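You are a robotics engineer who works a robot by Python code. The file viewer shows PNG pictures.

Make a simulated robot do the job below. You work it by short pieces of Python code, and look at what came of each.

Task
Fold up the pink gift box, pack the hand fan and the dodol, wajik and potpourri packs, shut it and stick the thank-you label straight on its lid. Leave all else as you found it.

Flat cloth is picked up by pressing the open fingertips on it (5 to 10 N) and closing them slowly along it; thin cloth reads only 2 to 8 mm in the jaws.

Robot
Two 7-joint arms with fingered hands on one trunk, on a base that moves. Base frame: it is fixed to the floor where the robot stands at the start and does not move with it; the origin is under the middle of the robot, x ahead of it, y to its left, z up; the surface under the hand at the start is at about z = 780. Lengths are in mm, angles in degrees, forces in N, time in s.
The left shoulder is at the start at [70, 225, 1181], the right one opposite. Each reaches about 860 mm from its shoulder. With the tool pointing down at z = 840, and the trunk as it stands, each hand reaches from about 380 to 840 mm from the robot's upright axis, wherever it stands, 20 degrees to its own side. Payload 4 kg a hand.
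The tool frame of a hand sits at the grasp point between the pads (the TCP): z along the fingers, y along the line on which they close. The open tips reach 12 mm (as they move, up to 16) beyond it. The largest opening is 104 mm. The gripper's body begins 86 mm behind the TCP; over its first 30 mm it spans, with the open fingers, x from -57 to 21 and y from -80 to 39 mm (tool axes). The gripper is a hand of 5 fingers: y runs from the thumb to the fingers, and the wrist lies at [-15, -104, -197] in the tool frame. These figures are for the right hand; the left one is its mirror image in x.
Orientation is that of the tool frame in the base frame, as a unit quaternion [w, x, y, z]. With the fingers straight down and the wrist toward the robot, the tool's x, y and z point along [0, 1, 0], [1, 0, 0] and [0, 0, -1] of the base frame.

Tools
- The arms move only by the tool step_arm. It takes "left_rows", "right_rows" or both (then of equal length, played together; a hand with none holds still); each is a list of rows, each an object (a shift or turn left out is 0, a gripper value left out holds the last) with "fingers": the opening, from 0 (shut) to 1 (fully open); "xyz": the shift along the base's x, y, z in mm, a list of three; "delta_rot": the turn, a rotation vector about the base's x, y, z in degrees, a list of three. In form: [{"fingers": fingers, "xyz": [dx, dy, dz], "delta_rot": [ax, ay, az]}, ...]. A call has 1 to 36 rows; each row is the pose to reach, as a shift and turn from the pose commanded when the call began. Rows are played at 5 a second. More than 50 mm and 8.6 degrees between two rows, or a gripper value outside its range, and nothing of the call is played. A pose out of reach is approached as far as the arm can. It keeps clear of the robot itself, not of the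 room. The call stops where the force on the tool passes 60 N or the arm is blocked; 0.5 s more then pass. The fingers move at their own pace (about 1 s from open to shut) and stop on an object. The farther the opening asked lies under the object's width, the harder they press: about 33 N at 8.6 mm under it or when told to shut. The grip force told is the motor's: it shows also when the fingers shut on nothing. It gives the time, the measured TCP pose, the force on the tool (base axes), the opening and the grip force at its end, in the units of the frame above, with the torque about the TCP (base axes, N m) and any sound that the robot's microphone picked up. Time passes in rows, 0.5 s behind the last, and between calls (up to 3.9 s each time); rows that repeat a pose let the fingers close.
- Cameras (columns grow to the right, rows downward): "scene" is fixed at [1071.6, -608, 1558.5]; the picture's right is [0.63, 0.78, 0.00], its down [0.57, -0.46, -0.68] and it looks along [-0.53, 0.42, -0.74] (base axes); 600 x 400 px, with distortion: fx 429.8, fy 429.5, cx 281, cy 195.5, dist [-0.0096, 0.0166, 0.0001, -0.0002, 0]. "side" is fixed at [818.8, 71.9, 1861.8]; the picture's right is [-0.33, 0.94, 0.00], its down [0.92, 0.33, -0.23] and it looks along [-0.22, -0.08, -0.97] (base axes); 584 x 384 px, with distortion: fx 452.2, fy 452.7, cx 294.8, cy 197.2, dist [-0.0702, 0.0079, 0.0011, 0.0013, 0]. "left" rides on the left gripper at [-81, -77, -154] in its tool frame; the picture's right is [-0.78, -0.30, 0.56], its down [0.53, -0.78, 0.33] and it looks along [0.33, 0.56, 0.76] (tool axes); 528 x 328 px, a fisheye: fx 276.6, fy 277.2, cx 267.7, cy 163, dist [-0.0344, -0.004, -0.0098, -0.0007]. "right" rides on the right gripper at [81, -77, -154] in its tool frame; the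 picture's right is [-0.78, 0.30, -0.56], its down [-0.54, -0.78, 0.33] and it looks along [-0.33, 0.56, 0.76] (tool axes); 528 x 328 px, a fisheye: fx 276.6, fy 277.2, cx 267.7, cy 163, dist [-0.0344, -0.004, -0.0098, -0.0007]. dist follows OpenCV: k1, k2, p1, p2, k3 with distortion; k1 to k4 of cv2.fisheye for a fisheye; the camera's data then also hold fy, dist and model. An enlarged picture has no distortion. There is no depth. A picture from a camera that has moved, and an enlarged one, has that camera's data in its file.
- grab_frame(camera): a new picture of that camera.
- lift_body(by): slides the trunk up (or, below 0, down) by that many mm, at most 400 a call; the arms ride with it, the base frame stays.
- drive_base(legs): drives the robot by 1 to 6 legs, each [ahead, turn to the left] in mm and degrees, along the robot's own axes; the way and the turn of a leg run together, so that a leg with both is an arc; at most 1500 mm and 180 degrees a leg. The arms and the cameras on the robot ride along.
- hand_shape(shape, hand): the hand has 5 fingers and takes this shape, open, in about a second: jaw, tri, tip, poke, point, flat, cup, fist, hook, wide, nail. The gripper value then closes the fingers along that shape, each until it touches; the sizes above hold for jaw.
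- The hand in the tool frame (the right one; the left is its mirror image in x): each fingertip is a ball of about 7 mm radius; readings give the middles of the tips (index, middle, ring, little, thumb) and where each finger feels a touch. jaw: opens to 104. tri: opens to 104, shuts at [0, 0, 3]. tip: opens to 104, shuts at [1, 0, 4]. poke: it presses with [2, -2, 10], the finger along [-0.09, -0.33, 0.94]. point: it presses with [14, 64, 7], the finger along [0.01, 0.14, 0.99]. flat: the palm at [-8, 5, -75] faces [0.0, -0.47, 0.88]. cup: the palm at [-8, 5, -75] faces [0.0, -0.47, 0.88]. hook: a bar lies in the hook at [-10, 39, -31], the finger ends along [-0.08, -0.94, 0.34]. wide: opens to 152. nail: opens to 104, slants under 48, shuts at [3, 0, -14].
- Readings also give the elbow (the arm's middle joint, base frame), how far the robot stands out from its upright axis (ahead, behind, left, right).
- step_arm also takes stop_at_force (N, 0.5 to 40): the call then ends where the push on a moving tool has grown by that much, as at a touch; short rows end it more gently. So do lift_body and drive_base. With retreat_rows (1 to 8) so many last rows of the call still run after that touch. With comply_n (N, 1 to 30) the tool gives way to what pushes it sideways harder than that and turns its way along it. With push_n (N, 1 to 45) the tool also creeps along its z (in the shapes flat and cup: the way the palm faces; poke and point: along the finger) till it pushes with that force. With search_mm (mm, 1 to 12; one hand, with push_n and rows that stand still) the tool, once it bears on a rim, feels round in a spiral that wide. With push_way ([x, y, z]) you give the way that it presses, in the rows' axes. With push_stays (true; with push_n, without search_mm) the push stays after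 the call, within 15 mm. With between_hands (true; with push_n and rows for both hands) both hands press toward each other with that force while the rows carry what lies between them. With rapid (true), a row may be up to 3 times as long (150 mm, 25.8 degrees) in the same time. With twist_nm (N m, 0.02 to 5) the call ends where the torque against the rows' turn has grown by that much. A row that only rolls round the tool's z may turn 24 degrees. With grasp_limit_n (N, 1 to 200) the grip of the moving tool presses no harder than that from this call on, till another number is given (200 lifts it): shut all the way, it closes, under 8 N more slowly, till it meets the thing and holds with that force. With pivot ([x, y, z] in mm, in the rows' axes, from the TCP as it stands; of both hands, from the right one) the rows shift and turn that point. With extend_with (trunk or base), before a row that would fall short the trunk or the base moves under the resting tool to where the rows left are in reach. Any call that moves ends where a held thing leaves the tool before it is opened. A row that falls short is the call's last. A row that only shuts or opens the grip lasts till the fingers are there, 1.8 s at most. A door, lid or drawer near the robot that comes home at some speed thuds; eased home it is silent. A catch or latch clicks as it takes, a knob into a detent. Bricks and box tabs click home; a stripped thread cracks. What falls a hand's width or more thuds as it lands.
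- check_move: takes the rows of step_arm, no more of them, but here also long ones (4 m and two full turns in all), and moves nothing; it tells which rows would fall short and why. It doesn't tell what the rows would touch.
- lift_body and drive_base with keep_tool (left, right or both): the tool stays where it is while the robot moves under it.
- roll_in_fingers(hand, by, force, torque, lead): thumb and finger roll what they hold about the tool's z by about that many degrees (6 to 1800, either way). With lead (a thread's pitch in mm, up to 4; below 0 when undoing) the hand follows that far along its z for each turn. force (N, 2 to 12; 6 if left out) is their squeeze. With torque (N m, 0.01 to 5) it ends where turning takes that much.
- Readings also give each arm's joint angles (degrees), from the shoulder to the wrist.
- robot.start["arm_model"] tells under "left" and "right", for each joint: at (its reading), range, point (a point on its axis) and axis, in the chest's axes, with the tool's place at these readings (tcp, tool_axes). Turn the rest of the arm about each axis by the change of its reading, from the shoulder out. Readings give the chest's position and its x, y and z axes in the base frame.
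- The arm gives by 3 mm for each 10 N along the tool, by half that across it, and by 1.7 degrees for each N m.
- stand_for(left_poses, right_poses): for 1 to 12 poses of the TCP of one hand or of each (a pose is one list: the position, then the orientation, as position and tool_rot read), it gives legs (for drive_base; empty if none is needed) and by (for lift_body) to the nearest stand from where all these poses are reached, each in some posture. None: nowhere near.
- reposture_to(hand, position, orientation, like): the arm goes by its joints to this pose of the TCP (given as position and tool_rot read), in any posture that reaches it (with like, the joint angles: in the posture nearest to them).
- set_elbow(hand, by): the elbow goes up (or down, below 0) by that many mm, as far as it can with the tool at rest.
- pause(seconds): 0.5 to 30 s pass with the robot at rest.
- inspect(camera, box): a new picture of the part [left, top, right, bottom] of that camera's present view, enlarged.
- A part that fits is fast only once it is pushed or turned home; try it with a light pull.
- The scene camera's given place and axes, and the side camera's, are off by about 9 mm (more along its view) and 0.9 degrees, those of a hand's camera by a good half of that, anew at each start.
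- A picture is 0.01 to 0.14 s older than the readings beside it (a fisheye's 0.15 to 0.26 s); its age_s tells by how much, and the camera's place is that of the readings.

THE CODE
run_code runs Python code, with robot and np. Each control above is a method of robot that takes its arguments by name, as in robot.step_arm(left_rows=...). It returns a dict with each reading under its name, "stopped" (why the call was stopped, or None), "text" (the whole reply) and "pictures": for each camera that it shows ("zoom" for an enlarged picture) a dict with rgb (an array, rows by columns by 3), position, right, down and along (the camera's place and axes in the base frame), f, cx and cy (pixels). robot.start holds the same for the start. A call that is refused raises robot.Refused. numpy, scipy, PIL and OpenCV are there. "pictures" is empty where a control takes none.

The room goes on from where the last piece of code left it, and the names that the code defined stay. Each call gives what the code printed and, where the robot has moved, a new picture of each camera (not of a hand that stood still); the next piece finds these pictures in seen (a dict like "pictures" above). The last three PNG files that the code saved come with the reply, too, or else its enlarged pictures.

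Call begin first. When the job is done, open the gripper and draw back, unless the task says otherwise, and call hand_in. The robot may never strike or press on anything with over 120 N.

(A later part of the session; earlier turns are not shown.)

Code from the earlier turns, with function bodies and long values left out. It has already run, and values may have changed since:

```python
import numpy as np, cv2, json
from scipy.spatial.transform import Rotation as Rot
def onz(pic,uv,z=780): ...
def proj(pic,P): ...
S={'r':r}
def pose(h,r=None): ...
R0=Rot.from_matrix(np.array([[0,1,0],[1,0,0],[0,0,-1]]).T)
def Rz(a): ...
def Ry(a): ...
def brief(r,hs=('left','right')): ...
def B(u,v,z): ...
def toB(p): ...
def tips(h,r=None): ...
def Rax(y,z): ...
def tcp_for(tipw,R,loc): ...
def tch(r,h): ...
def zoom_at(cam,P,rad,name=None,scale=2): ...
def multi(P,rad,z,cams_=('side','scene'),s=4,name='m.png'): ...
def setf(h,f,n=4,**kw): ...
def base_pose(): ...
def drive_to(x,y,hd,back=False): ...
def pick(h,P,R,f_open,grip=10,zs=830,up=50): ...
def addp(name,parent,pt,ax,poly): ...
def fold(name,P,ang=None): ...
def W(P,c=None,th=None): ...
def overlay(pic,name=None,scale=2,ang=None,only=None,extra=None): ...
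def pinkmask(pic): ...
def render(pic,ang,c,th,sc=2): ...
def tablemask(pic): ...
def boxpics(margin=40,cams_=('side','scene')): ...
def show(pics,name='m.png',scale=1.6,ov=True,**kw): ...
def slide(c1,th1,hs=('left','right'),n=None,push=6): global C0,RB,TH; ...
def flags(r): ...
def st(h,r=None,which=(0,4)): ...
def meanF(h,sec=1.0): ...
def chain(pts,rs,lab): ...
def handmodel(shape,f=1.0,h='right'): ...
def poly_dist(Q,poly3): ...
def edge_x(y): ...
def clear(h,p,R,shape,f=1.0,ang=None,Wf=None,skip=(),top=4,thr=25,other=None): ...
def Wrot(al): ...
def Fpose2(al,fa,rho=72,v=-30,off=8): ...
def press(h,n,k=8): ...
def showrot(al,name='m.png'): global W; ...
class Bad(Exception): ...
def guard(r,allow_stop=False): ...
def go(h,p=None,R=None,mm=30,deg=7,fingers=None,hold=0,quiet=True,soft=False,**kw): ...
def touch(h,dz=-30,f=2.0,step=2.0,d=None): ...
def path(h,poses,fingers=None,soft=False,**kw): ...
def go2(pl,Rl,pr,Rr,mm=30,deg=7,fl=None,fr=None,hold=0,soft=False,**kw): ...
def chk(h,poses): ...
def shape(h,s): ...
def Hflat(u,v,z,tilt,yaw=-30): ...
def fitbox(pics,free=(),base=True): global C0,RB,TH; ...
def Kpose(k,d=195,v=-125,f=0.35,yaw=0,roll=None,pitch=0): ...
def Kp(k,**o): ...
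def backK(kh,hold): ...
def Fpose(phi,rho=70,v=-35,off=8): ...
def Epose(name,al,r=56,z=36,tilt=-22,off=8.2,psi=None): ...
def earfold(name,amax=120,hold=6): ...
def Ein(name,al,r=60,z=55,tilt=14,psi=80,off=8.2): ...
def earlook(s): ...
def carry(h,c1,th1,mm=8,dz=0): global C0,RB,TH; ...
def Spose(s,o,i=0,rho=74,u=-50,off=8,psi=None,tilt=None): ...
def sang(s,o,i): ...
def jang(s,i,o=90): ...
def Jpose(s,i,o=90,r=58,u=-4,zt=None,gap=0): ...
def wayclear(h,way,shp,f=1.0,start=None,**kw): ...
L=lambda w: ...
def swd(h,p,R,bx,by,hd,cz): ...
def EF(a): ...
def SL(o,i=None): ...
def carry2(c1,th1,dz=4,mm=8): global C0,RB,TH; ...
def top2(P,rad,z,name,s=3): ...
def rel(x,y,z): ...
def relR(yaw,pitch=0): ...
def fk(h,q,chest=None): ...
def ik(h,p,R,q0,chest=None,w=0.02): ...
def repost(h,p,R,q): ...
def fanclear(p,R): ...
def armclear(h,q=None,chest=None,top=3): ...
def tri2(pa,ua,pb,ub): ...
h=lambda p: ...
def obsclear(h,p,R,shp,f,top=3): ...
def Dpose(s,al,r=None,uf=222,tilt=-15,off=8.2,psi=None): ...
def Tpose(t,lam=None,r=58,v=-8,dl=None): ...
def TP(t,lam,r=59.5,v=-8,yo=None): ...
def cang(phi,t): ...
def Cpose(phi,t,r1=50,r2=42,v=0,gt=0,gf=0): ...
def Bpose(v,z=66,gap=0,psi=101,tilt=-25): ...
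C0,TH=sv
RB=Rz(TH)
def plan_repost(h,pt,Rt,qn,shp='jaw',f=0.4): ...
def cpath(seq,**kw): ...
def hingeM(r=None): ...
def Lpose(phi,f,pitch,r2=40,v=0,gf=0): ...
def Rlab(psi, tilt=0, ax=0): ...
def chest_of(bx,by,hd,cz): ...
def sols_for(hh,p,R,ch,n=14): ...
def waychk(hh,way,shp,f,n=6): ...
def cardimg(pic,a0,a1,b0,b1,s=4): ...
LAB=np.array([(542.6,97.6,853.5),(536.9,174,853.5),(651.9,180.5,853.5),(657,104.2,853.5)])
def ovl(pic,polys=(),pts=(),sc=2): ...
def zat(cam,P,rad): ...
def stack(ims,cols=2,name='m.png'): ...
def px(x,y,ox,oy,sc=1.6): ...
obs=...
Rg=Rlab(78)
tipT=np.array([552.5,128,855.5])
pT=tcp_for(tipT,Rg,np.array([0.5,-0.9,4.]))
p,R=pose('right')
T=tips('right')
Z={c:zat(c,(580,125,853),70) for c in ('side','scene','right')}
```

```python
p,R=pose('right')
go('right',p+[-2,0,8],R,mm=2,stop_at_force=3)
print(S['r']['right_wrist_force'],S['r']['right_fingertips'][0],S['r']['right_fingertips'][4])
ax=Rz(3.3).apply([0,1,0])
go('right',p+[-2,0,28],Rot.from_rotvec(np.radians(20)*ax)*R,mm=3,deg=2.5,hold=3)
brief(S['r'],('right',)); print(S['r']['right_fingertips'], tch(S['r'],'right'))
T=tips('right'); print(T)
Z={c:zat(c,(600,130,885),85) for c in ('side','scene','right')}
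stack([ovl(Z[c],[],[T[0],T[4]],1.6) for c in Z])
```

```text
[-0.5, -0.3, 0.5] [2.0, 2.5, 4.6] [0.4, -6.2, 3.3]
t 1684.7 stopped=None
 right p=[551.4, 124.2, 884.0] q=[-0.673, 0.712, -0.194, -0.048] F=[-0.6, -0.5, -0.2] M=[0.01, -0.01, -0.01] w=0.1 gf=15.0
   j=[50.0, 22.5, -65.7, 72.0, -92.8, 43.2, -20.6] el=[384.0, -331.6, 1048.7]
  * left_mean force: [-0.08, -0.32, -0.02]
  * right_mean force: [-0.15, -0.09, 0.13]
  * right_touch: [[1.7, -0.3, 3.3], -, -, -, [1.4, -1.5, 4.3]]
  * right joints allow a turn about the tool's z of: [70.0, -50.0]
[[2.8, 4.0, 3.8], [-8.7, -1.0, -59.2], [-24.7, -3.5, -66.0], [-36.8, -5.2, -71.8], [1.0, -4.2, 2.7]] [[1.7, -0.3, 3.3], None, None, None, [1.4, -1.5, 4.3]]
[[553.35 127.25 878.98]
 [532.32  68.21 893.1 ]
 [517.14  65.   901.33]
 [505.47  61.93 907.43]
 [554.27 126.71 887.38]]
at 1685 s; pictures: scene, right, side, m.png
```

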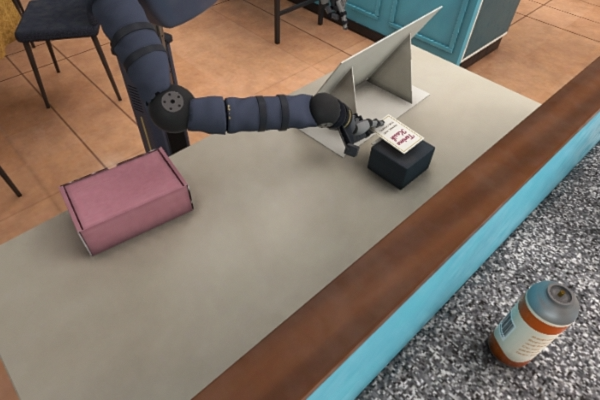

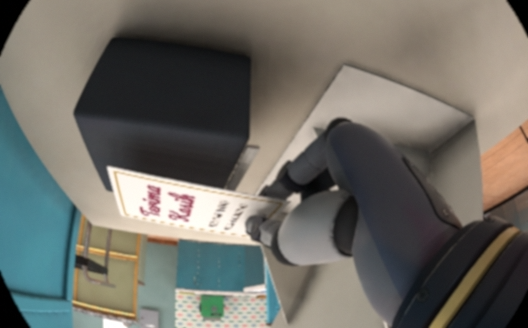

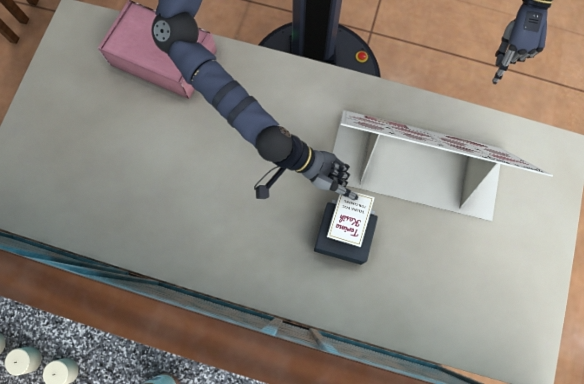

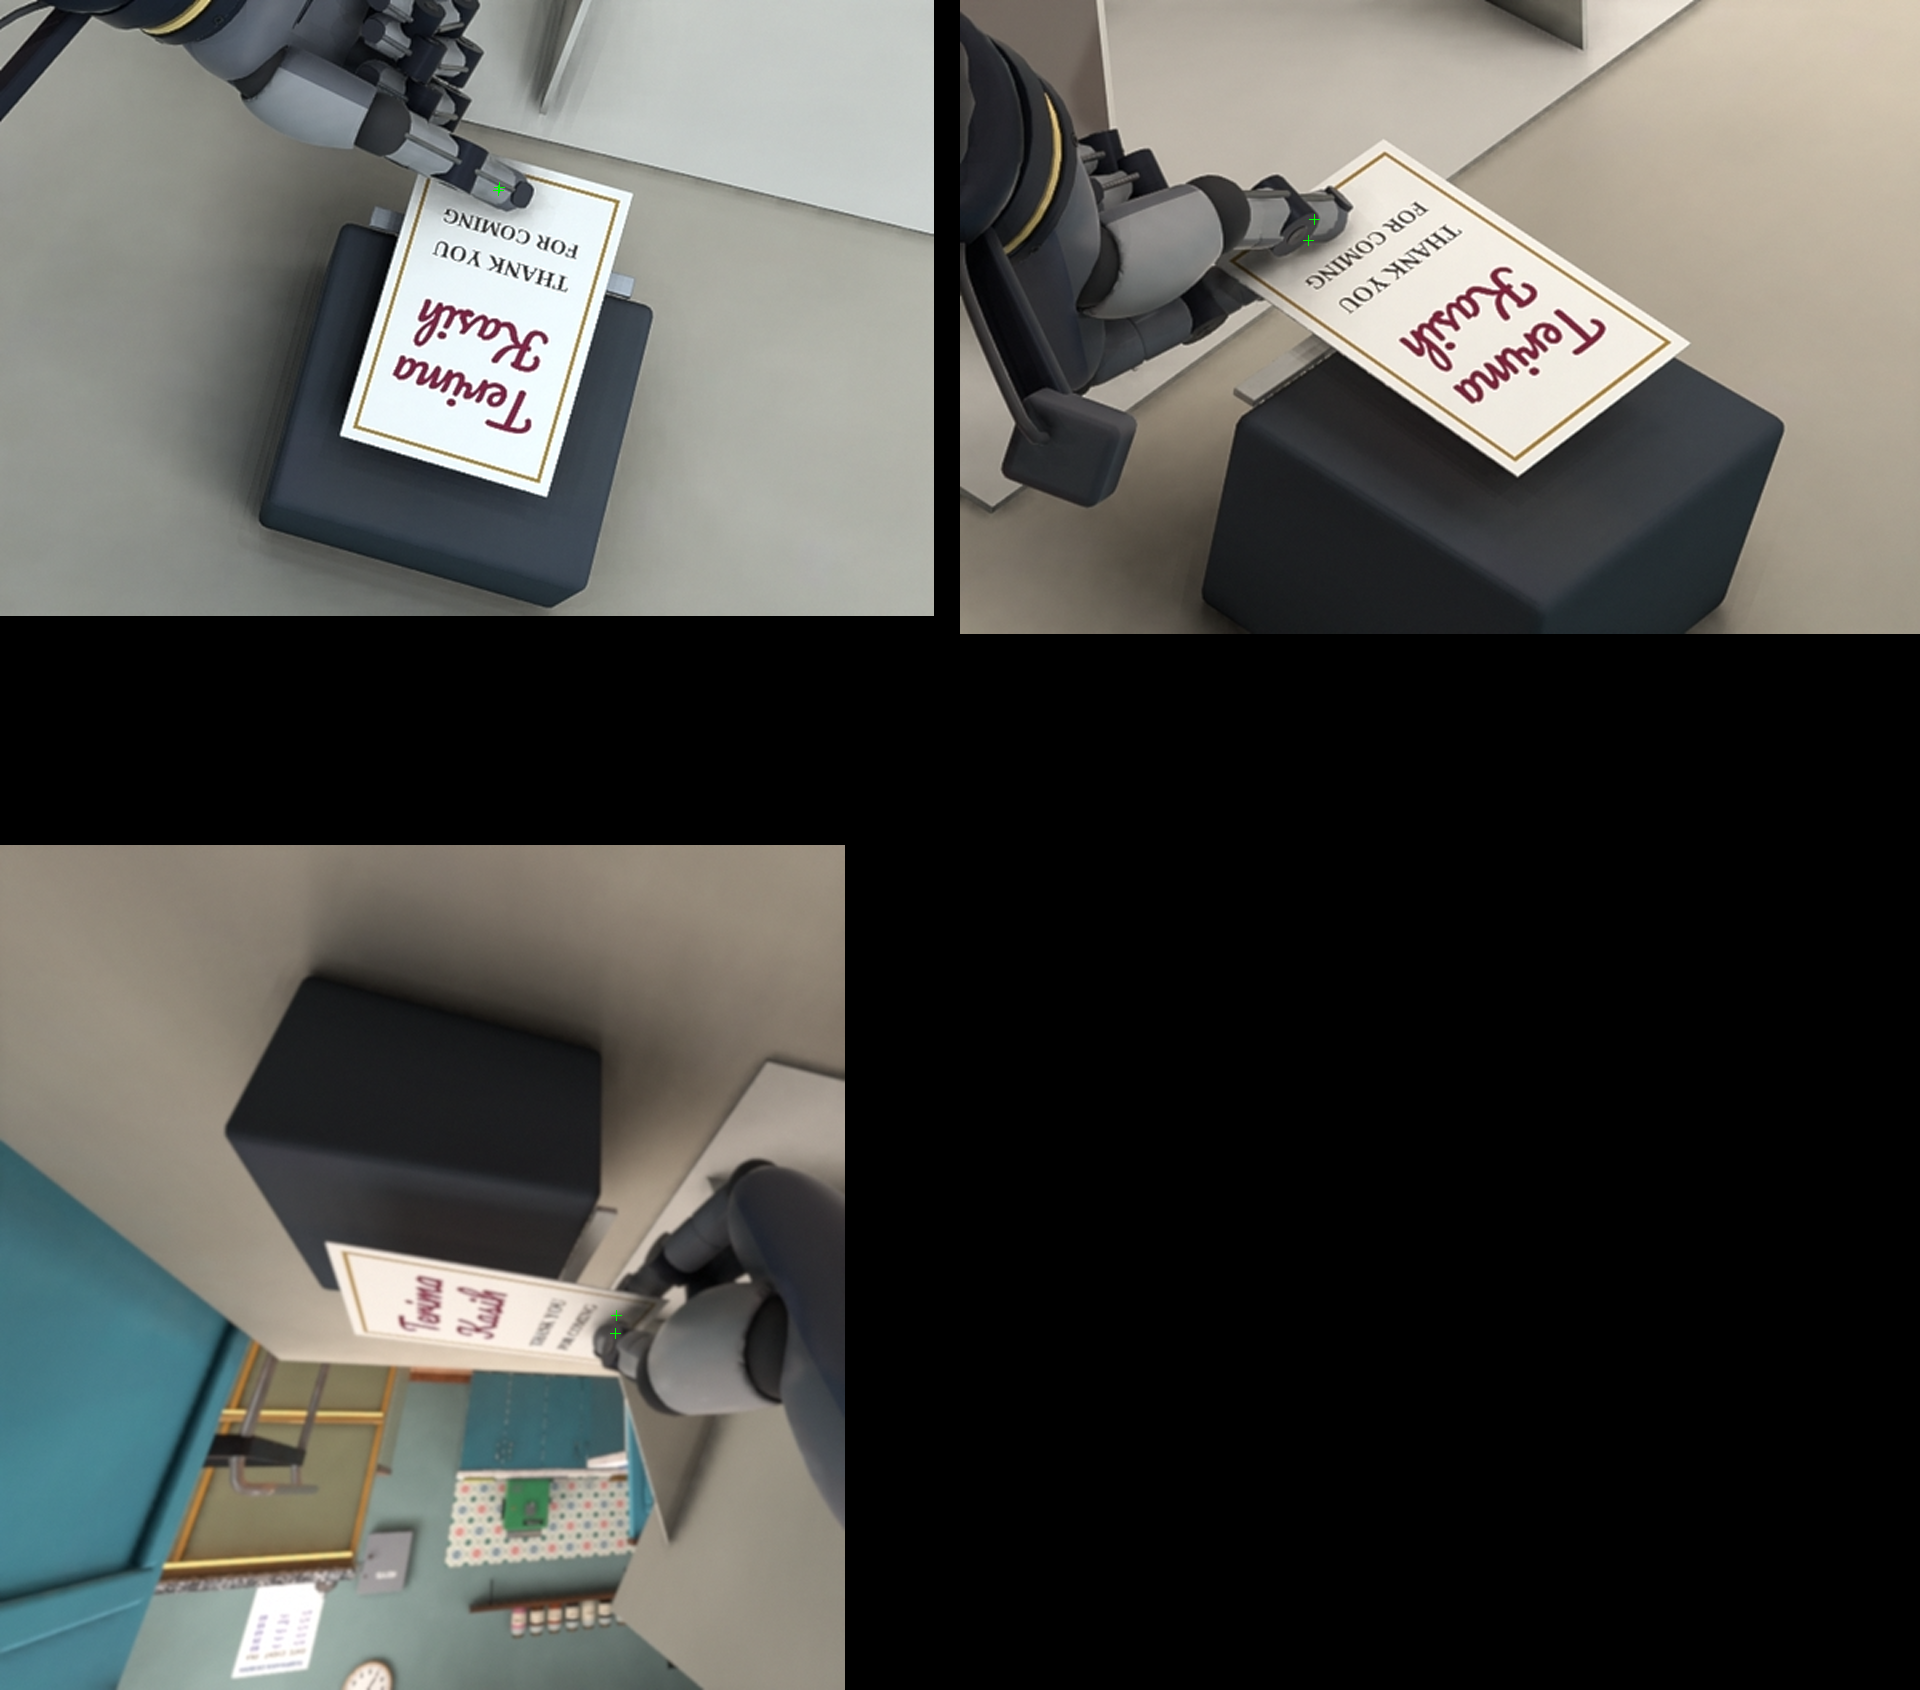

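```python
from scipy.optimize import least_squares as lsq
from scipy.ndimage import map_coordinates, gaussian_filter
LL,LW=114.8,76.4
LC=np.array([(-LL/2,-LW/2,0),(-LL/2,LW/2,0),(LL/2,LW/2,0),(LL/2,-LW/2,0)])  # nr, nl, fl, fr
def labc(c,R): return c+R.apply(LC)
def lab_from(obsl,c,R):
    def f(x):
        Q=labc(c+x[:3],Rot.from_rotvec(x[3:]/100)*R)
        return np.concatenate([(proj(pic,Q[[k]])[0]-np.array(uv))*np.linalg.norm(Q[k]-np.array(pic['position']))/pic['f'] for pic,k,uv in obsl])
    s=lsq(f,np.zeros(6)); return c+s.x[:3],Rot.from_rotvec(s.x[3:]/100)*R
def fitlab(pics,c,R,rngs=(3.0,2.0,1.2),verbose=True):
    c=np.array(c,float)
    G=[gaussian_filter(p['rgb'][...,1:].astype(float).mean(2),0.7) for p in pics]
    for rg in rngs:
        data=[]
        Q=labc(c,R)
        for ip,pic in enumerate(pics):
            H,Wd=G[ip].shape; cen=proj(pic,c[None])[0]
            mmpp=np.linalg.norm(c-np.array(pic['position']))/pic['f']
            for k in range(4):
                t=np.linspace(.05,.95,22); loc=LC[k]+t[:,None]*(LC[(k+1)%4]-LC[k])
                uv=proj(pic,c+R.apply(loc)); d=np.gradient(uv,axis=0); n=np.c_[d[:,1],-d[:,0]]; n/=np.linalg.norm(n,axis=1)[:,None]
                n*=np.sign(((uv-cen)*n).sum(1))[:,None]
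                s=np.arange(-rg/mmpp-1,rg/mmpp+1.01,0.25)
                for j in range(len(t)):
                    P=uv[j]+s[:,None]*n[j]
                    if P.min()<1 or P[:,0].max()>Wd-2 or P[:,1].max()>H-2: continue
                    I=map_coordinates(G[ip],[P[:,1],P[:,0]],order=1); g=-np.gradient(I,0.25)
                    pk=[i for i in range(1,len(g)-1) if g[i]>=g[i-1] and g[i]>g[i+1] and g[i]>max(5,0.4*g.max())]
                    if not pk: continue
                    i=pk[-1]
                    if I[:i].max()<0.72*np.percentile(G[ip],99.5): continue
                    data.append((ip,loc[j],P[i],n[j],mmpp))
        ids=np.array([d[0] for d in data]); Lc=np.array([d[1] for d in data]); U=np.array([d[2] for d in data]); N=np.array([d[3] for d in data]); M=np.array([d[4] for d in data])
        def f(x):
            Pw=c+x[:3]+(Rot.from_rotvec(x[3:]/100)*R).apply(Lc); out=np.zeros(len(ids))
            for ip,pic in enumerate(pics):
                m=ids==ip
                if m.any(): out[m]=((proj(pic,Pw[m])-U[m])*N[m]).sum(1)*M[m]
            return out
        s=lsq(f,np.zeros(6),loss='cauchy',f_scale=0.5); res=f(s.x)
        c=c+s.x[:3]; R=Rot.from_rotvec(s.x[3:]/100)*R
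    if verbose: print('label c',c.round(1),'yaw,pitch(far down),roll',R.as_euler('ZYX',degrees=True).round(2),'n',[int((ids==i).sum()) for i in range(len(pics))],'med',np.median(abs(res)).round(2))
    return c,R
ob=[(Z['side'],1,px(632,193,0,0)),(Z['side'],2,px(547,496,0,0)),(Z['side'],3,px(340,435,0,0)),(Z['scene'],1,px(1384,140,960,0)),(Z['scene'],2,px(1690,343,960,0)),(Z['scene'],3,px(1518,477,960,0))]
lc,lR=lab_from(ob,np.array([597,135,880.]),Rot.identity())
lc,lR=fitlab([Z['side'],Z['scene']],lc,lR)
def inhand():
    p,R=pose('right'); return R.inv().apply(lc-p),R.inv()*lR
hc,hR=inhand(); print(hc.round(1),hR.as_matrix().round(3))
S['r']=robot.pause(seconds=5)
Z={c:zat(c,lc,85) for c in ('side','scene','right')}
lc,lR=fitlab([Z['side'],Z['scene']],lc,lR)
print(S['r']['right_fingertips'], tch(S['r'],'right'))
stack([ovl(Z[c],[labc(lc,lR)],[],1.3) for c in Z],cols=3)
```

```text
label c [598.5 137.  879.7] yaw,pitch(far down),roll [1.85 3.24 4.82] n [74, 71] med 0.1
[ 42.  -12.2  21.9] [[ 0.93 -0.26 -0.26]
 [-0.29 -0.09 -0.95]
 [ 0.23  0.96 -0.16]]
label c [598.9 136.7 878.7] yaw,pitch(far down),roll [1.62 4.21 4.72] n [74, 72] med 0.1
[[2.8, 4.0, 3.8], [-8.7, -1.0, -59.2], [-24.7, -3.5, -66.0], [-36.8, -5.2, -71.8], [0.8, -5.9, 2.7]] [[2.3, -0.8, 3.2], None, None, None, [2.3, -1.3, 3.0]]
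at 1690 s; pictures: scene, side
```

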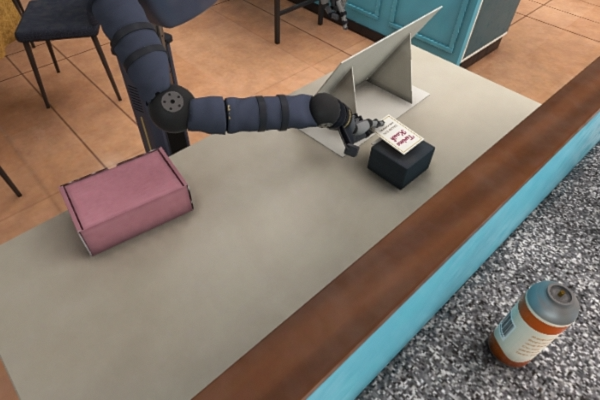

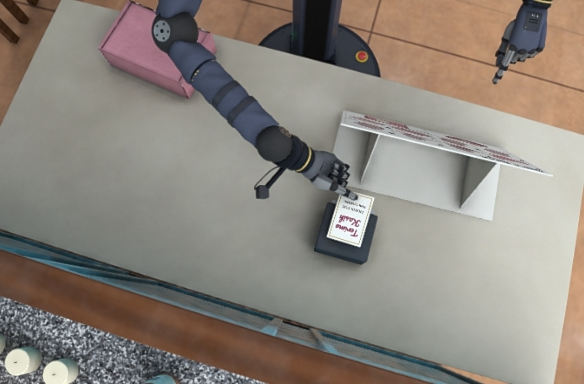

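```python
def look(cams=('side','scene'),rad=85,rngs=(4,2,1.2),showit=False,extra=()):
    global lc,lR,hc,hR,Z
    Z={c:zat(c,lc,rad) for c in tuple(cams)+tuple(extra)}
    lc,lR=fitlab([Z[c] for c in cams],lc,lR,rngs)
    hc,hR=inhand()
    if showit: stack([ovl(Z[c],[labc(lc,lR)],[],1.5) for c in Z],cols=2)
for k in range(3):
    look(); print(S['r']['t'],hc.round(1),hR.as_rotvec(degrees=True).round(1),S['r']['right_fingertips'][0],S['r']['right_fingertips'][4])
    if k<2: S['r']=robot.pause(seconds=4)
```

```text
label c [598.9 136.7 878.7] yaw,pitch(far down),roll [1.64 4.21 4.7 ] n [74, 72] med 0.1
1689.7 [ 42.7 -11.5  21.7] [ 96.  -23.1  -0.8] [2.8, 4.0, 3.8] [0.8, -5.9, 2.7]
label c [598.9 136.7 878.7] yaw,pitch(far down),roll [1.63 4.2  4.71] n [74, 72] med 0.11
1693.7 [ 42.7 -11.5  21.7] [ 96.  -23.1  -0.8] [2.8, 4.0, 3.8] [0.8, -5.9, 2.7]
label c [598.9 136.7 878.7] yaw,pitch(far down),roll [1.61 4.19 4.7 ] n [74, 72] med 0.1
1697.7 [ 42.7 -11.5  21.7] [ 96.  -23.1  -0.8] [2.8, 4.0, 3.8] [0.8, -5.9, 2.7]
at 1698 s; pictures: scene, side, 1952_zoom.png, 1955_zoom.png, 1957_zoom.png
```

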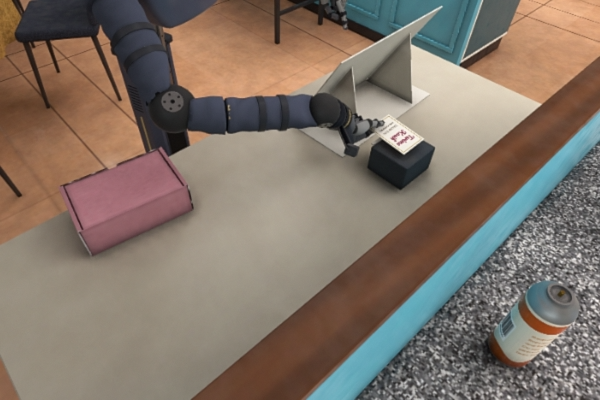

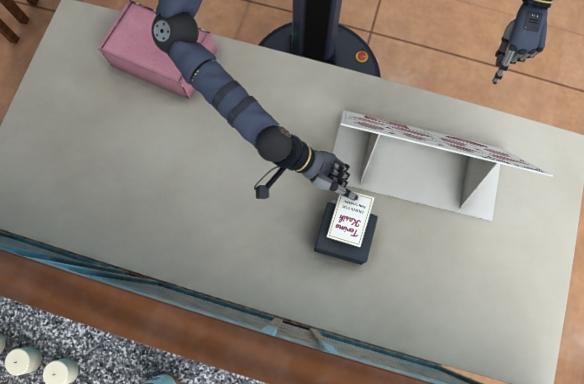

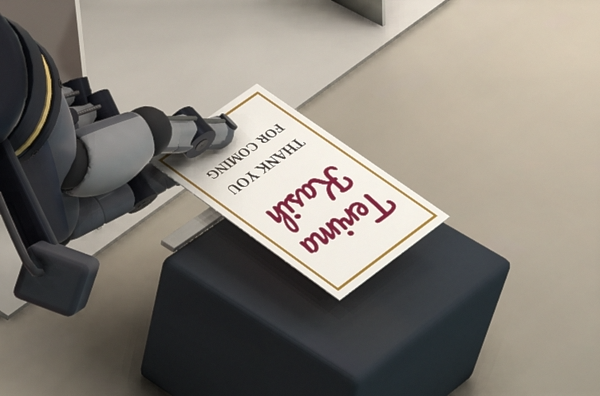

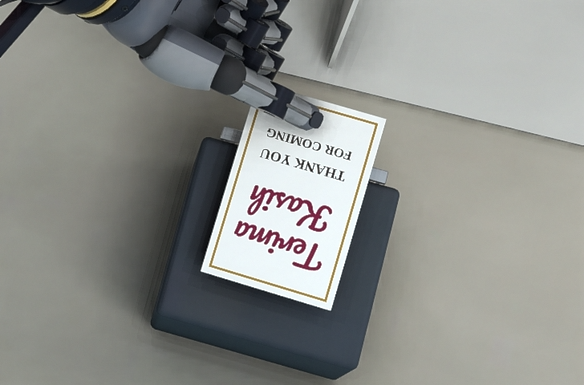

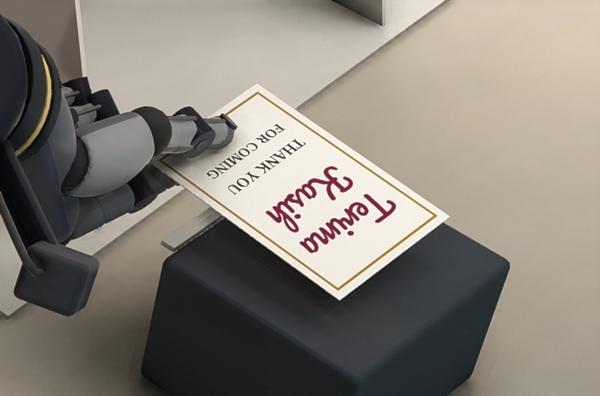

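```python
P,Rr,lab=handmodel('tip',0.0,'right')
for a,b,c in zip(P,Rr,lab):
    if c[:2] in ('ix','mi','th'): print(c,np.round(a),round(float(b),1),end='; ')
print()
def lidz(u): return 867-(77-u)*4/149
UF=57.0; VC=-19.6
def labpose(alpha,dz=0,du=0,dv=0):
    R=RB*Ry(alpha)
    e=B(UF+du,VC+dv,lidz(UF)+dz)
    return e-R.apply([LL/2,0,0]),R
def handfor(c,R):
    Rh=R*hR.inv(); return c-Rh.apply(hc),Rh
print(Ry(20).apply([1,0,0]))
for al in (14,17,20,23,26):
    p,R=handfor(*labpose(al))
    Q=np.array([toB(x) for x in p+R.apply(P)])
    dx=np.maximum(abs(Q[:,0])-78,0); dy=np.maximum(abs(Q[:,1])-123,0); dzz=np.maximum(Q[:,2]-867,0)
    d=np.sqrt(dx**2+dy**2+dzz**2)-Rr; i=np.argsort(d)[:3]
    print(al,toB(p).round(1),[(lab[k],round(d[k],1),Q[k].round().tolist()) for k in i])
p,R=handfor(*labpose(22))
qr=np.array(S['r']['right_joint angles'])
pL=B(50,VC,875); RL=Rz(TH-90)*R0
for stand in [(-102,-462,-5,1260),(-150,-400,-5,1260),(-100,-330,-15,1240),(-120,-400,-15,1200),(-60,-300,-25,1240),(-25,-135,-35,1240)]:
    q,e,pts=ik('right',p,R,[45,45,-70,105,-70,55,-35],chest=chest_of(*stand))
    ql,el,ptl=ik('left',pL,RL,[35,20,-20,70,60,-80,-90],chest=chest_of(*stand))
    print(stand,np.round(q),round(e,1),swd('right',p,R,*stand),'|',np.round(ql),round(el,1),swd('left',pL,RL,*stand))
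```

```text
th0 [  10.  -30. -101.] 14.0; th0 [  9. -30. -94.] 13.7; th0 [  9. -30. -86.] 13.4; th0 [  8. -30. -79.] 13.1; th0 [  8. -30. -72.] 12.9; th0 [  7. -30. -65.] 12.6; th0 [  7. -30. -57.] 12.3; th1 [  6. -30. -50.] 12.0; th1 [  5. -27. -42.] 11.1; th1 [  4. -24. -34.] 10.2; th1 [  4. -22. -26.] 9.4; th2 [  3. -19. -18.] 8.5; th2 [  2. -15. -11.] 8.1; th2 [  1. -11.  -4.] 7.7; thT [ 0. -7.  3.] 7.3; th0 [  8. -30. -76.] 16.0; ix0 [ 12.  29. -82.] 9.0; ix0 [ 11.  28. -74.] 8.8; ix0 [ 11.  27. -67.] 8.7; ix0 [ 10.  26. -59.] 8.5; ix0 [  9.  24. -51.] 8.3; ix0 [  9.  23. -44.] 8.2; ix1 [  8.  22. -36.] 8.0; ix1 [  7.  19. -28.] 7.8; ix1 [  5.  16. -19.] 7.7; ix2 [  4.  13. -11.] 7.5; ix2 [ 2. 10. -4.] 7.3; ixT [1. 7. 4.] 7.2; mi0 [ -8.  32. -80.] 9.0; mi0 [ -8.  32. -73.] 8.9; mi0 [ -8.  32. -66.] 8.7; mi0 [ -8.  32. -59.] 8.6; mi0 [ -9.  32. -51.] 8.4; mi0 [ -9.  32. -44.] 8.3; mi0 [ -9.  32. -37.] 8.1; mi1 [ -9.  32. -30.] 8.0; mi1 [ -9.  24. -30.] 7.9; mi1 [ -9.  17. -30.] 7.8; mi1 [ -9.  10. -31.] 7.6; mi2 [ -9.   2. -31.] 7.5; mi2 [ -9.  -1. -39.] 7.3; miT [ -9.  -4. -47.] 7.2; 
[ 0.94  0.   -0.34]
14 [-44.6 -30.7 894.5] [('mi1', np.float64(2.0), [-73.0, -60.0, 877.0]), ('mi0', np.float64(3.3), [-75.0, -67.0, 878.0]), ('ix1', np.float64(4.0), [-55.0, -69.0, 879.0])]
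17 [-43.  -30.7 899.8] [('mi1', np.float64(8.8), [-73.0, -60.0, 884.0]), ('ix1', np.float64(9.9), [-54.0, -69.0, 885.0]), ('ix0', np.float64(10.0), [-56.0, -77.0, 885.0])]
20 [-41.1 -30.7 904.9] [('mi1', np.float64(15.6), [-72.0, -60.0, 891.0]), ('ix1', np.float64(15.7), [-53.0, -69.0, 891.0]), ('ix0', np.float64(15.8), [-54.0, -77.0, 891.0])]
23 [-39.  -30.7 910. ] [('ix1', np.float64(21.4), [-52.0, -69.0, 896.0]), ('ix0', np.float64(21.6), [-53.0, -77.0, 897.0]), ('ix0', np.float64(22.0), [-54.0, -85.0, 897.0])]
26 [-36.5 -30.7 915. ] [('ix1', np.float64(27.1), [-50.0, -69.0, 902.0]), ('ix0', np.float64(27.4), [-51.0, -77.0, 903.0]), ('ix0', np.float64(27.8), [-53.0, -85.0, 903.0])]
(-102, -462, -5, 1260) [ 46.  43. -76. 108. -82.  53. -13.] 0.0 407 | [ 27.   8. -28.  91.  52. -91. -55.] 0.0 477
(-150, -400, -5, 1260) [ 48.  46. -73.  98. -71.  60. -26.] 0.0 449 | [ 37.  -1. -30.  72.  49. -86. -58.] 0.0 539
(-100, -330, -15, 1240) [ 51.  47. -73. 100. -69.  68. -31.] 0.0 442 | [ 29.   1. -27.  89.  43. -89. -44.] 0.0 485
(-120, -400, -15, 1200) [ 56.  38. -74. 102. -72.  66. -19.] 0.0 433 | [ 31.   9. -23.  97.  51. -96. -44.] 0.0 456
(-60, -300, -25, 1240) [ 53.  41. -75.  98. -69.  74. -35.] 0.0 451 | [ 20.   4. -22. 102.  37. -91. -38.] 0.0 434
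(-25, -135, -35, 1240) [ 59.  38. -73.  74. -65.  94. -57.] 0.0 533 | [ 27.  -8. -25.  87.  25. -83. -30.] 0.0 492
at 1698 s; pictures: none, as the robot has not moved
```

```python
p,R=pose('right')
way=[(p+[8,-10,35],R),(np.array([555,-60,940.]),R)]
print(waychk('right',way,'tip',0.0),chk('right',way))
go('right',*way[0],mm=6); go('right',*way[1],mm=12)
S['r']=robot.lift_body(by=190); brief(S['r'])
print(tch(S['r'],'right'))
p,R=pose('right'); lc=p+R.apply(hc); lR=R*hR
look(); print(hc.round(1),hR.as_rotvec(degrees=True).round(1))
print(obsclear('left',*pose('left'),'point',0.9))
```

```text
(23, 'disp', 'ix1', array([552., 124., 884.])) every row is in reach
t 1705.8 stopped=None
 left p=[127.6, 354.5, 1111.2] q=[0.027, 0.654, 0.756, 0.035] F=[-0.1, 0.7, -0.6] M=[0.01, -0.02, 0.02] w=95.8 gf=0.1
   j=[-35.3, 28.5, 43.7, 134.3, 60.8, -73.3, -18.4] el=[-245.0, 205.3, 1190.7]
 right p=[557.6, -60.0, 1128.0] q=[-0.673, 0.712, -0.193, -0.048] F=[0.4, 0.7, 1.2] M=[0.01, -0.03, 0.0] w=0.1 gf=14.0
   j=[43.5, 51.9, -57.1, 94.4, -78.7, 49.1, -28.2] el=[358.9, -496.7, 1282.4]
  * right_touch: [[1.6, 0.2, 2.5], -, -, -, [0.0, -1.3, 3.1]]
[[1.6, 0.2, 2.5], None, None, None, [0.0, -1.3, 3.1]]
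label c [ 604.9  -47.2 1120.1] yaw,pitch(far down),roll [3.18 9.77 6.  ] n [75, 70] med 0.11
[43.4 -8.9 22.3] [ 96.5 -19.9   5.1]
[(241, 'card', 'ixT'), (247, 'sup1', 'ixT'), (337, 'sup0', 'ixT')]
at 1706 s; pictures: scene, right, left, side, 1964_zoom.png, 1966_zoom.png
```

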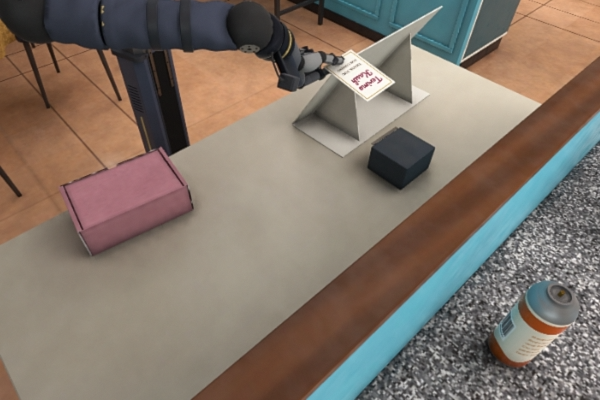

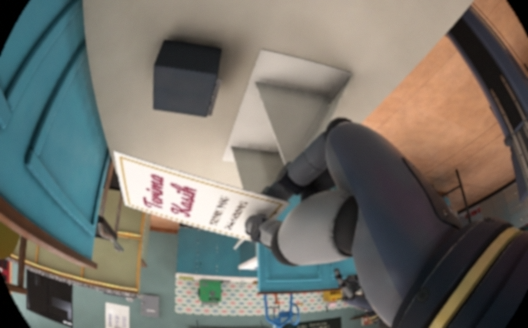

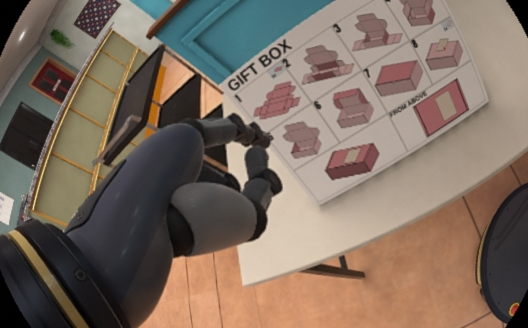

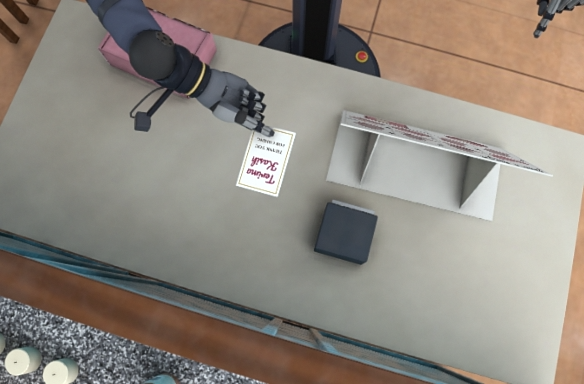

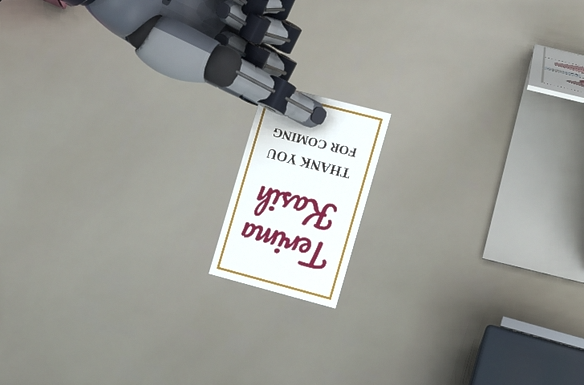

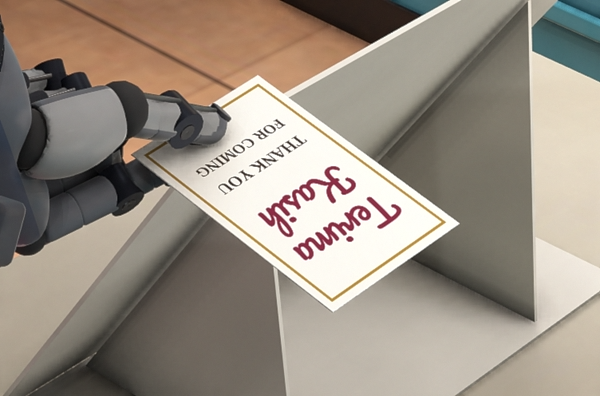

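```python
p,R=pose('left'); go('left',p+[0,0,25],R,mm=15,soft=True)
S['r']=robot.drive_base(legs=[[0,-54]]); brief(S['r']); print(base_pose())
p,R=pose('right'); lc=p+R.apply(hc); lR=R*hR
print(lc, lR.as_euler('ZYX',degrees=True))
print(obsclear('left',*pose('left'),'point',0.9))
```

```text
t 1709.8 stopped=None
 left p=[458.3, 35.3, 1137.6] q=[0.039, 0.923, 0.382, 0.019] F=[0.3, -0.5, 0.2] M=[0.01, 0.01, 0.0] w=95.8 gf=0.1
   j=[-34.6, 31.1, 46.7, 136.5, 63.3, -76.5, -15.0] el=[127.5, 251.8, 1192.9]
 right p=[381.8, -559.2, 1128.6] q=[0.623, -0.549, 0.493, -0.259] F=[0.4, 0.5, -0.3] M=[-0.02, 0.01, -0.03] w=0.1 gf=14.9
   j=[43.5, 52.0, -57.0, 94.5, -78.7, 49.1, -28.1] el=[-86.5, -655.2, 1280.6]
  * right_touch: [[1.4, 0.0, 2.7], -, -, -, [1.0, -0.8, 2.1]]
(array([ -26. , -133.1]), np.float64(-32.22159267054587))
[ 420.27 -589.53 1120.63] [-50.24   9.87   6.01]
[(115, 'card', 'ixT'), (202, 'sup0', 'mi2'), (308, 'disp', 'ixT')]
at 1710 s; pictures: scene, right, left, side
```

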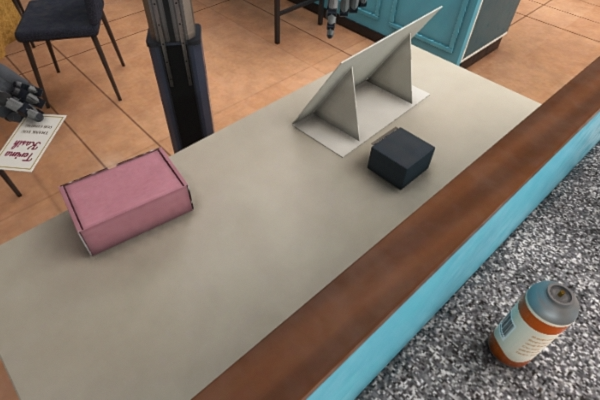

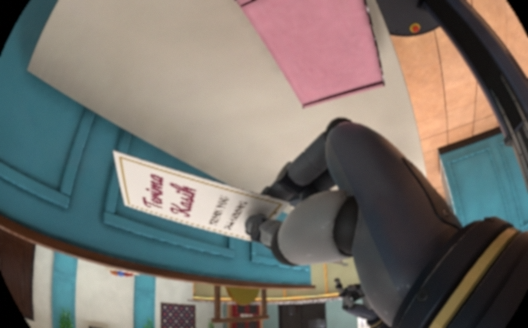

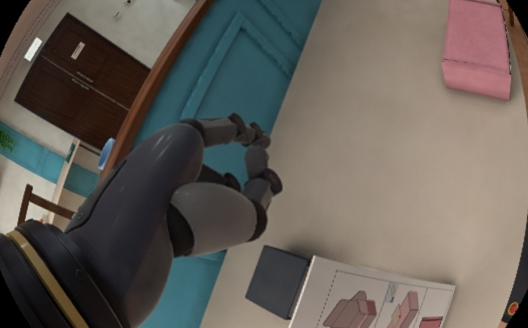

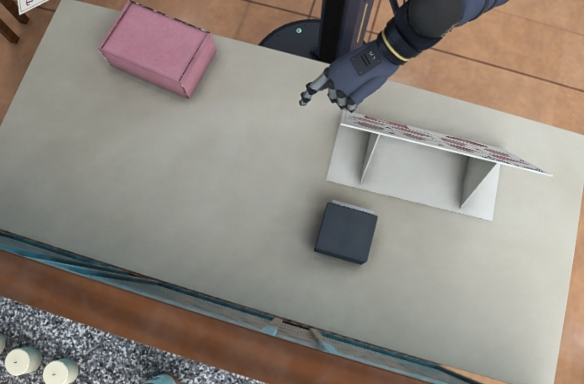

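```python
RL=Rz(TH-90)*R0
way=[(np.array([440,-230,1130.]),RL)]
print(waychk('left',way,'point',0.9),chk('left',way))
go('left',*way[0],mm=25,deg=6)
shape('left','tip'); setf('left',0.45)
p,R=pose('right')
pt,Rt=handfor(*labpose(12,dz=240))
print(pt,chk('right',[(pt,Rt)]))
go('right',pt,Rt,mm=8,deg=3)
brief(S['r']); print(armclear('left'),armclear('right'))
```

```text
(115, 'card', 'ixT', array([ 458.,   35., 1138.])) every row is in reach
[ 280.38 -488.02 1129.19] every row is in reach
t 1718.9 stopped=None
 left p=[438.6, -232.5, 1130.8] q=[0.001, 0.999, -0.05, 0.001] F=[-0.4, 0.2, 0.0] M=[0.01, -0.02, 0.0] w=45.0 gf=0.1
   j=[21.0, 37.5, -19.6, 119.0, 64.1, -85.4, -22.9] el=[351.2, 122.4, 1188.5]
 right p=[279.9, -487.3, 1127.9] q=[-0.632, 0.731, -0.258, -0.006] F=[0.1, 0.5, -0.4] M=[0.04, -0.01, 0.0] w=0.1 gf=15.0
   j=[49.4, 50.1, -60.2, 92.4, -70.4, 84.3, -59.0] el=[-63.9, -661.3, 1289.3]
  * right_touch: [[1.0, 0.7, 3.0], -, -, -, [1.0, -0.9, 3.2]]
  * right joints allow a turn about the tool's z of: [90.0, -100.0]
[(123, 'card', 'upper'), (131, 'card', 'fore'), (159, 'sup0', 'upper')] [(363, 'F', 'fore'), (364, 'dR', 'fore'), (364, 'lid', 'fore')]
at 1719 s; pictures: scene, right, left, side
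```

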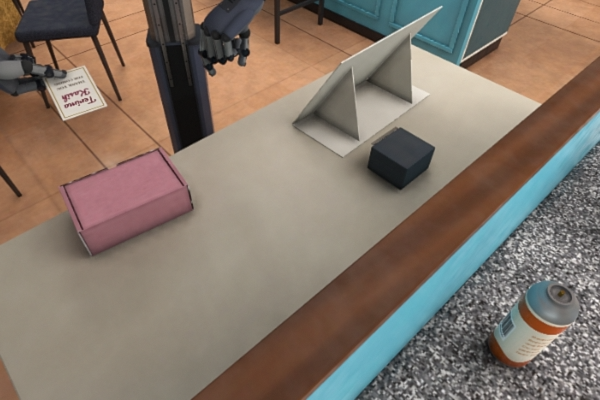

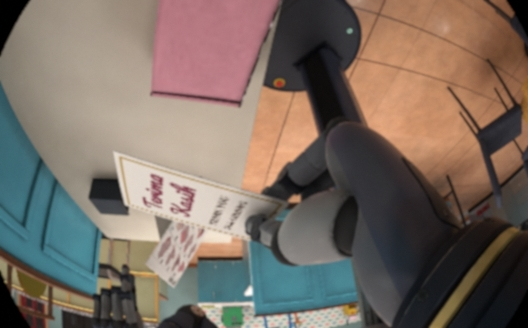

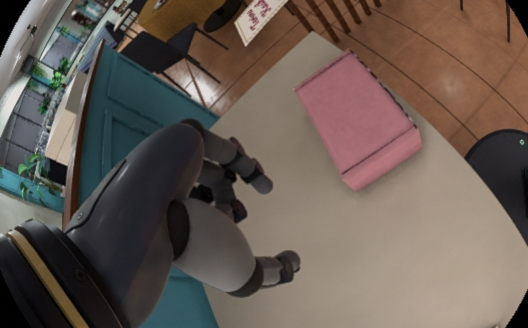

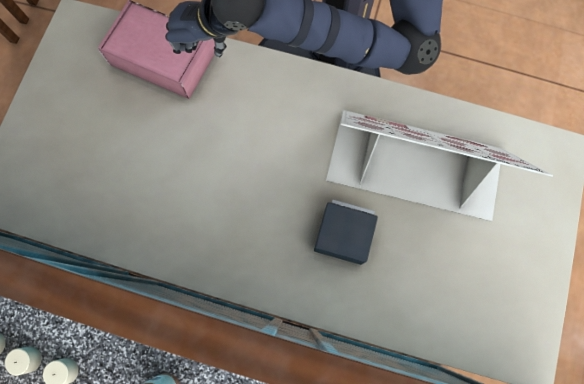

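```python
go('left',np.array([440,-250,1060.]),RL,mm=20)
S['r']=robot.set_elbow(hand='left',by=-50); brief(S['r'],('left',)); print(armclear('left'))
cp=np.array(S['r']['chest position']); cR=np.array(S['r']['chest axes']).T
for dz in (0,-80,-120,-160):
    print(dz,armclear('left',chest=(cp+[0,0,dz],cR)))
```

```text
t 1721.3 stopped=None
 left p=[440.1, -250.1, 1059.6] q=[-0.001, 0.999, -0.049, -0.001] F=[-0.1, 0.2, 0.5] M=[-0.01, 0.02, 0.0] w=45.0 gf=0.1
   j=[11.0, 14.4, -6.1, 111.1, 45.6, -94.0, -42.7] el=[262.4, 45.1, 1117.1]
  * right_touch: [[1.3, -0.3, 2.1], -, -, -, [0.4, -1.0, 2.7]]
[(148, 'card', 'fore'), (158, 'card', 'upper'), (177, 'sup0', 'upper')]
0 [(148, 'card', 'fore'), (158, 'card', 'upper'), (177, 'sup0', 'upper')]
-80 [(107, 'card', 'fore'), (117, 'card', 'upper'), (137, 'sup0', 'upper')]
-120 [(88, 'card', 'fore'), (97, 'card', 'upper'), (119, 'sup0', 'upper')]
-160 [(70, 'card', 'fore'), (76, 'card', 'upper'), (100, 'sup0', 'upper')]
at 1721 s; pictures: scene, left, side
```

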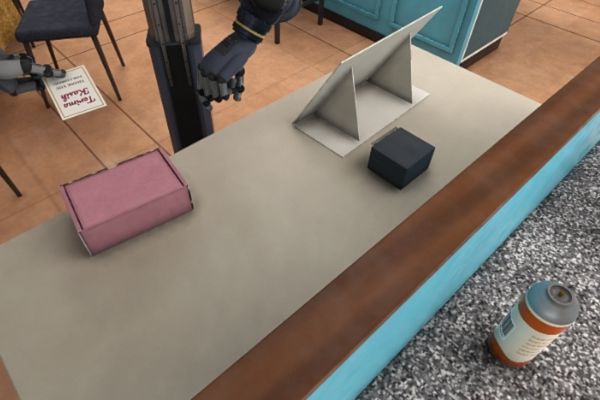

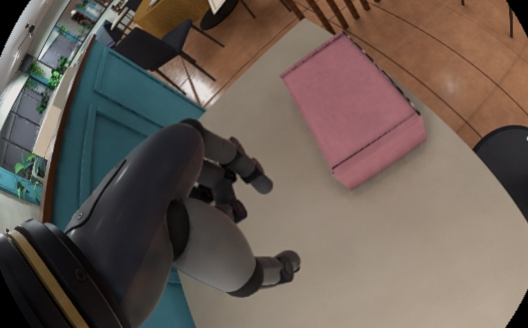

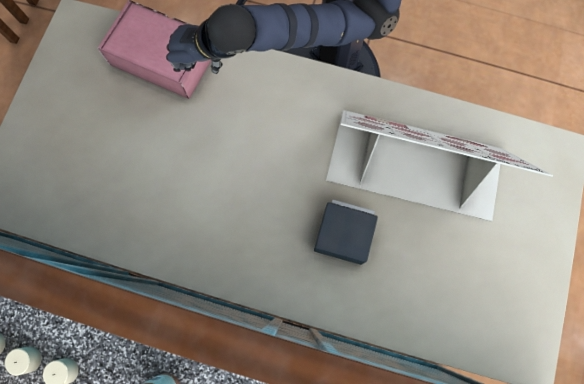

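```python
S['r']=robot.lift_body(by=-160); brief(S['r']); print(armclear('left'))
p,R=pose('right'); lc=p+R.apply(hc); lR=R*hR
look(rngs=(8,4,2,1.2),showit=True,extra=('left','right'),rad=110)
print(hc.round(1),hR.as_rotvec(degrees=True).round(1))
print(np.array([toB(x) for x in labc(lc,lR)]).round(1))
```

```text
t 1723.8 stopped=None
 left p=[441.4, -250.0, 899.3] q=[-0.001, 0.999, -0.049, 0.0] F=[0.2, -0.1, -1.6] M=[0.0, 0.01, 0.0] w=45.0 gf=0.0
   j=[10.9, 14.2, -6.1, 110.8, 45.4, -93.8, -43.0] el=[261.4, 43.4, 962.5]
 right p=[280.4, -488.1, 969.8] q=[-0.633, 0.73, -0.257, -0.005] F=[0.0, 0.9, 0.3] M=[0.03, 0.0, -0.02] w=0.1 gf=15.2
   j=[49.6, 50.1, -60.9, 92.0, -70.2, 84.0, -59.4] el=[-66.4, -660.6, 1130.6]
  * right_touch: [[0.8, 0.1, 2.6], -, -, -, [1.0, -1.0, 3.0]]
[(70, 'card', 'fore'), (77, 'card', 'upper'), (101, 'sup0', 'upper')]
label c [ 325.5 -482.2  960.9] yaw,pitch(far down),roll [-5.45 11.72  0.1 ] n [70, 73] med 0.11
[39.9 -9.4 21.6] [ 96.5 -20.3   5.3]
[[-58.3 -57.9 972.5]
 [-58.6  18.5 972.6]
 [ 53.8  19.  949.3]
 [ 54.1 -57.4 949.2]]
at 1724 s; pictures: scene, right, left, side, m.png
```

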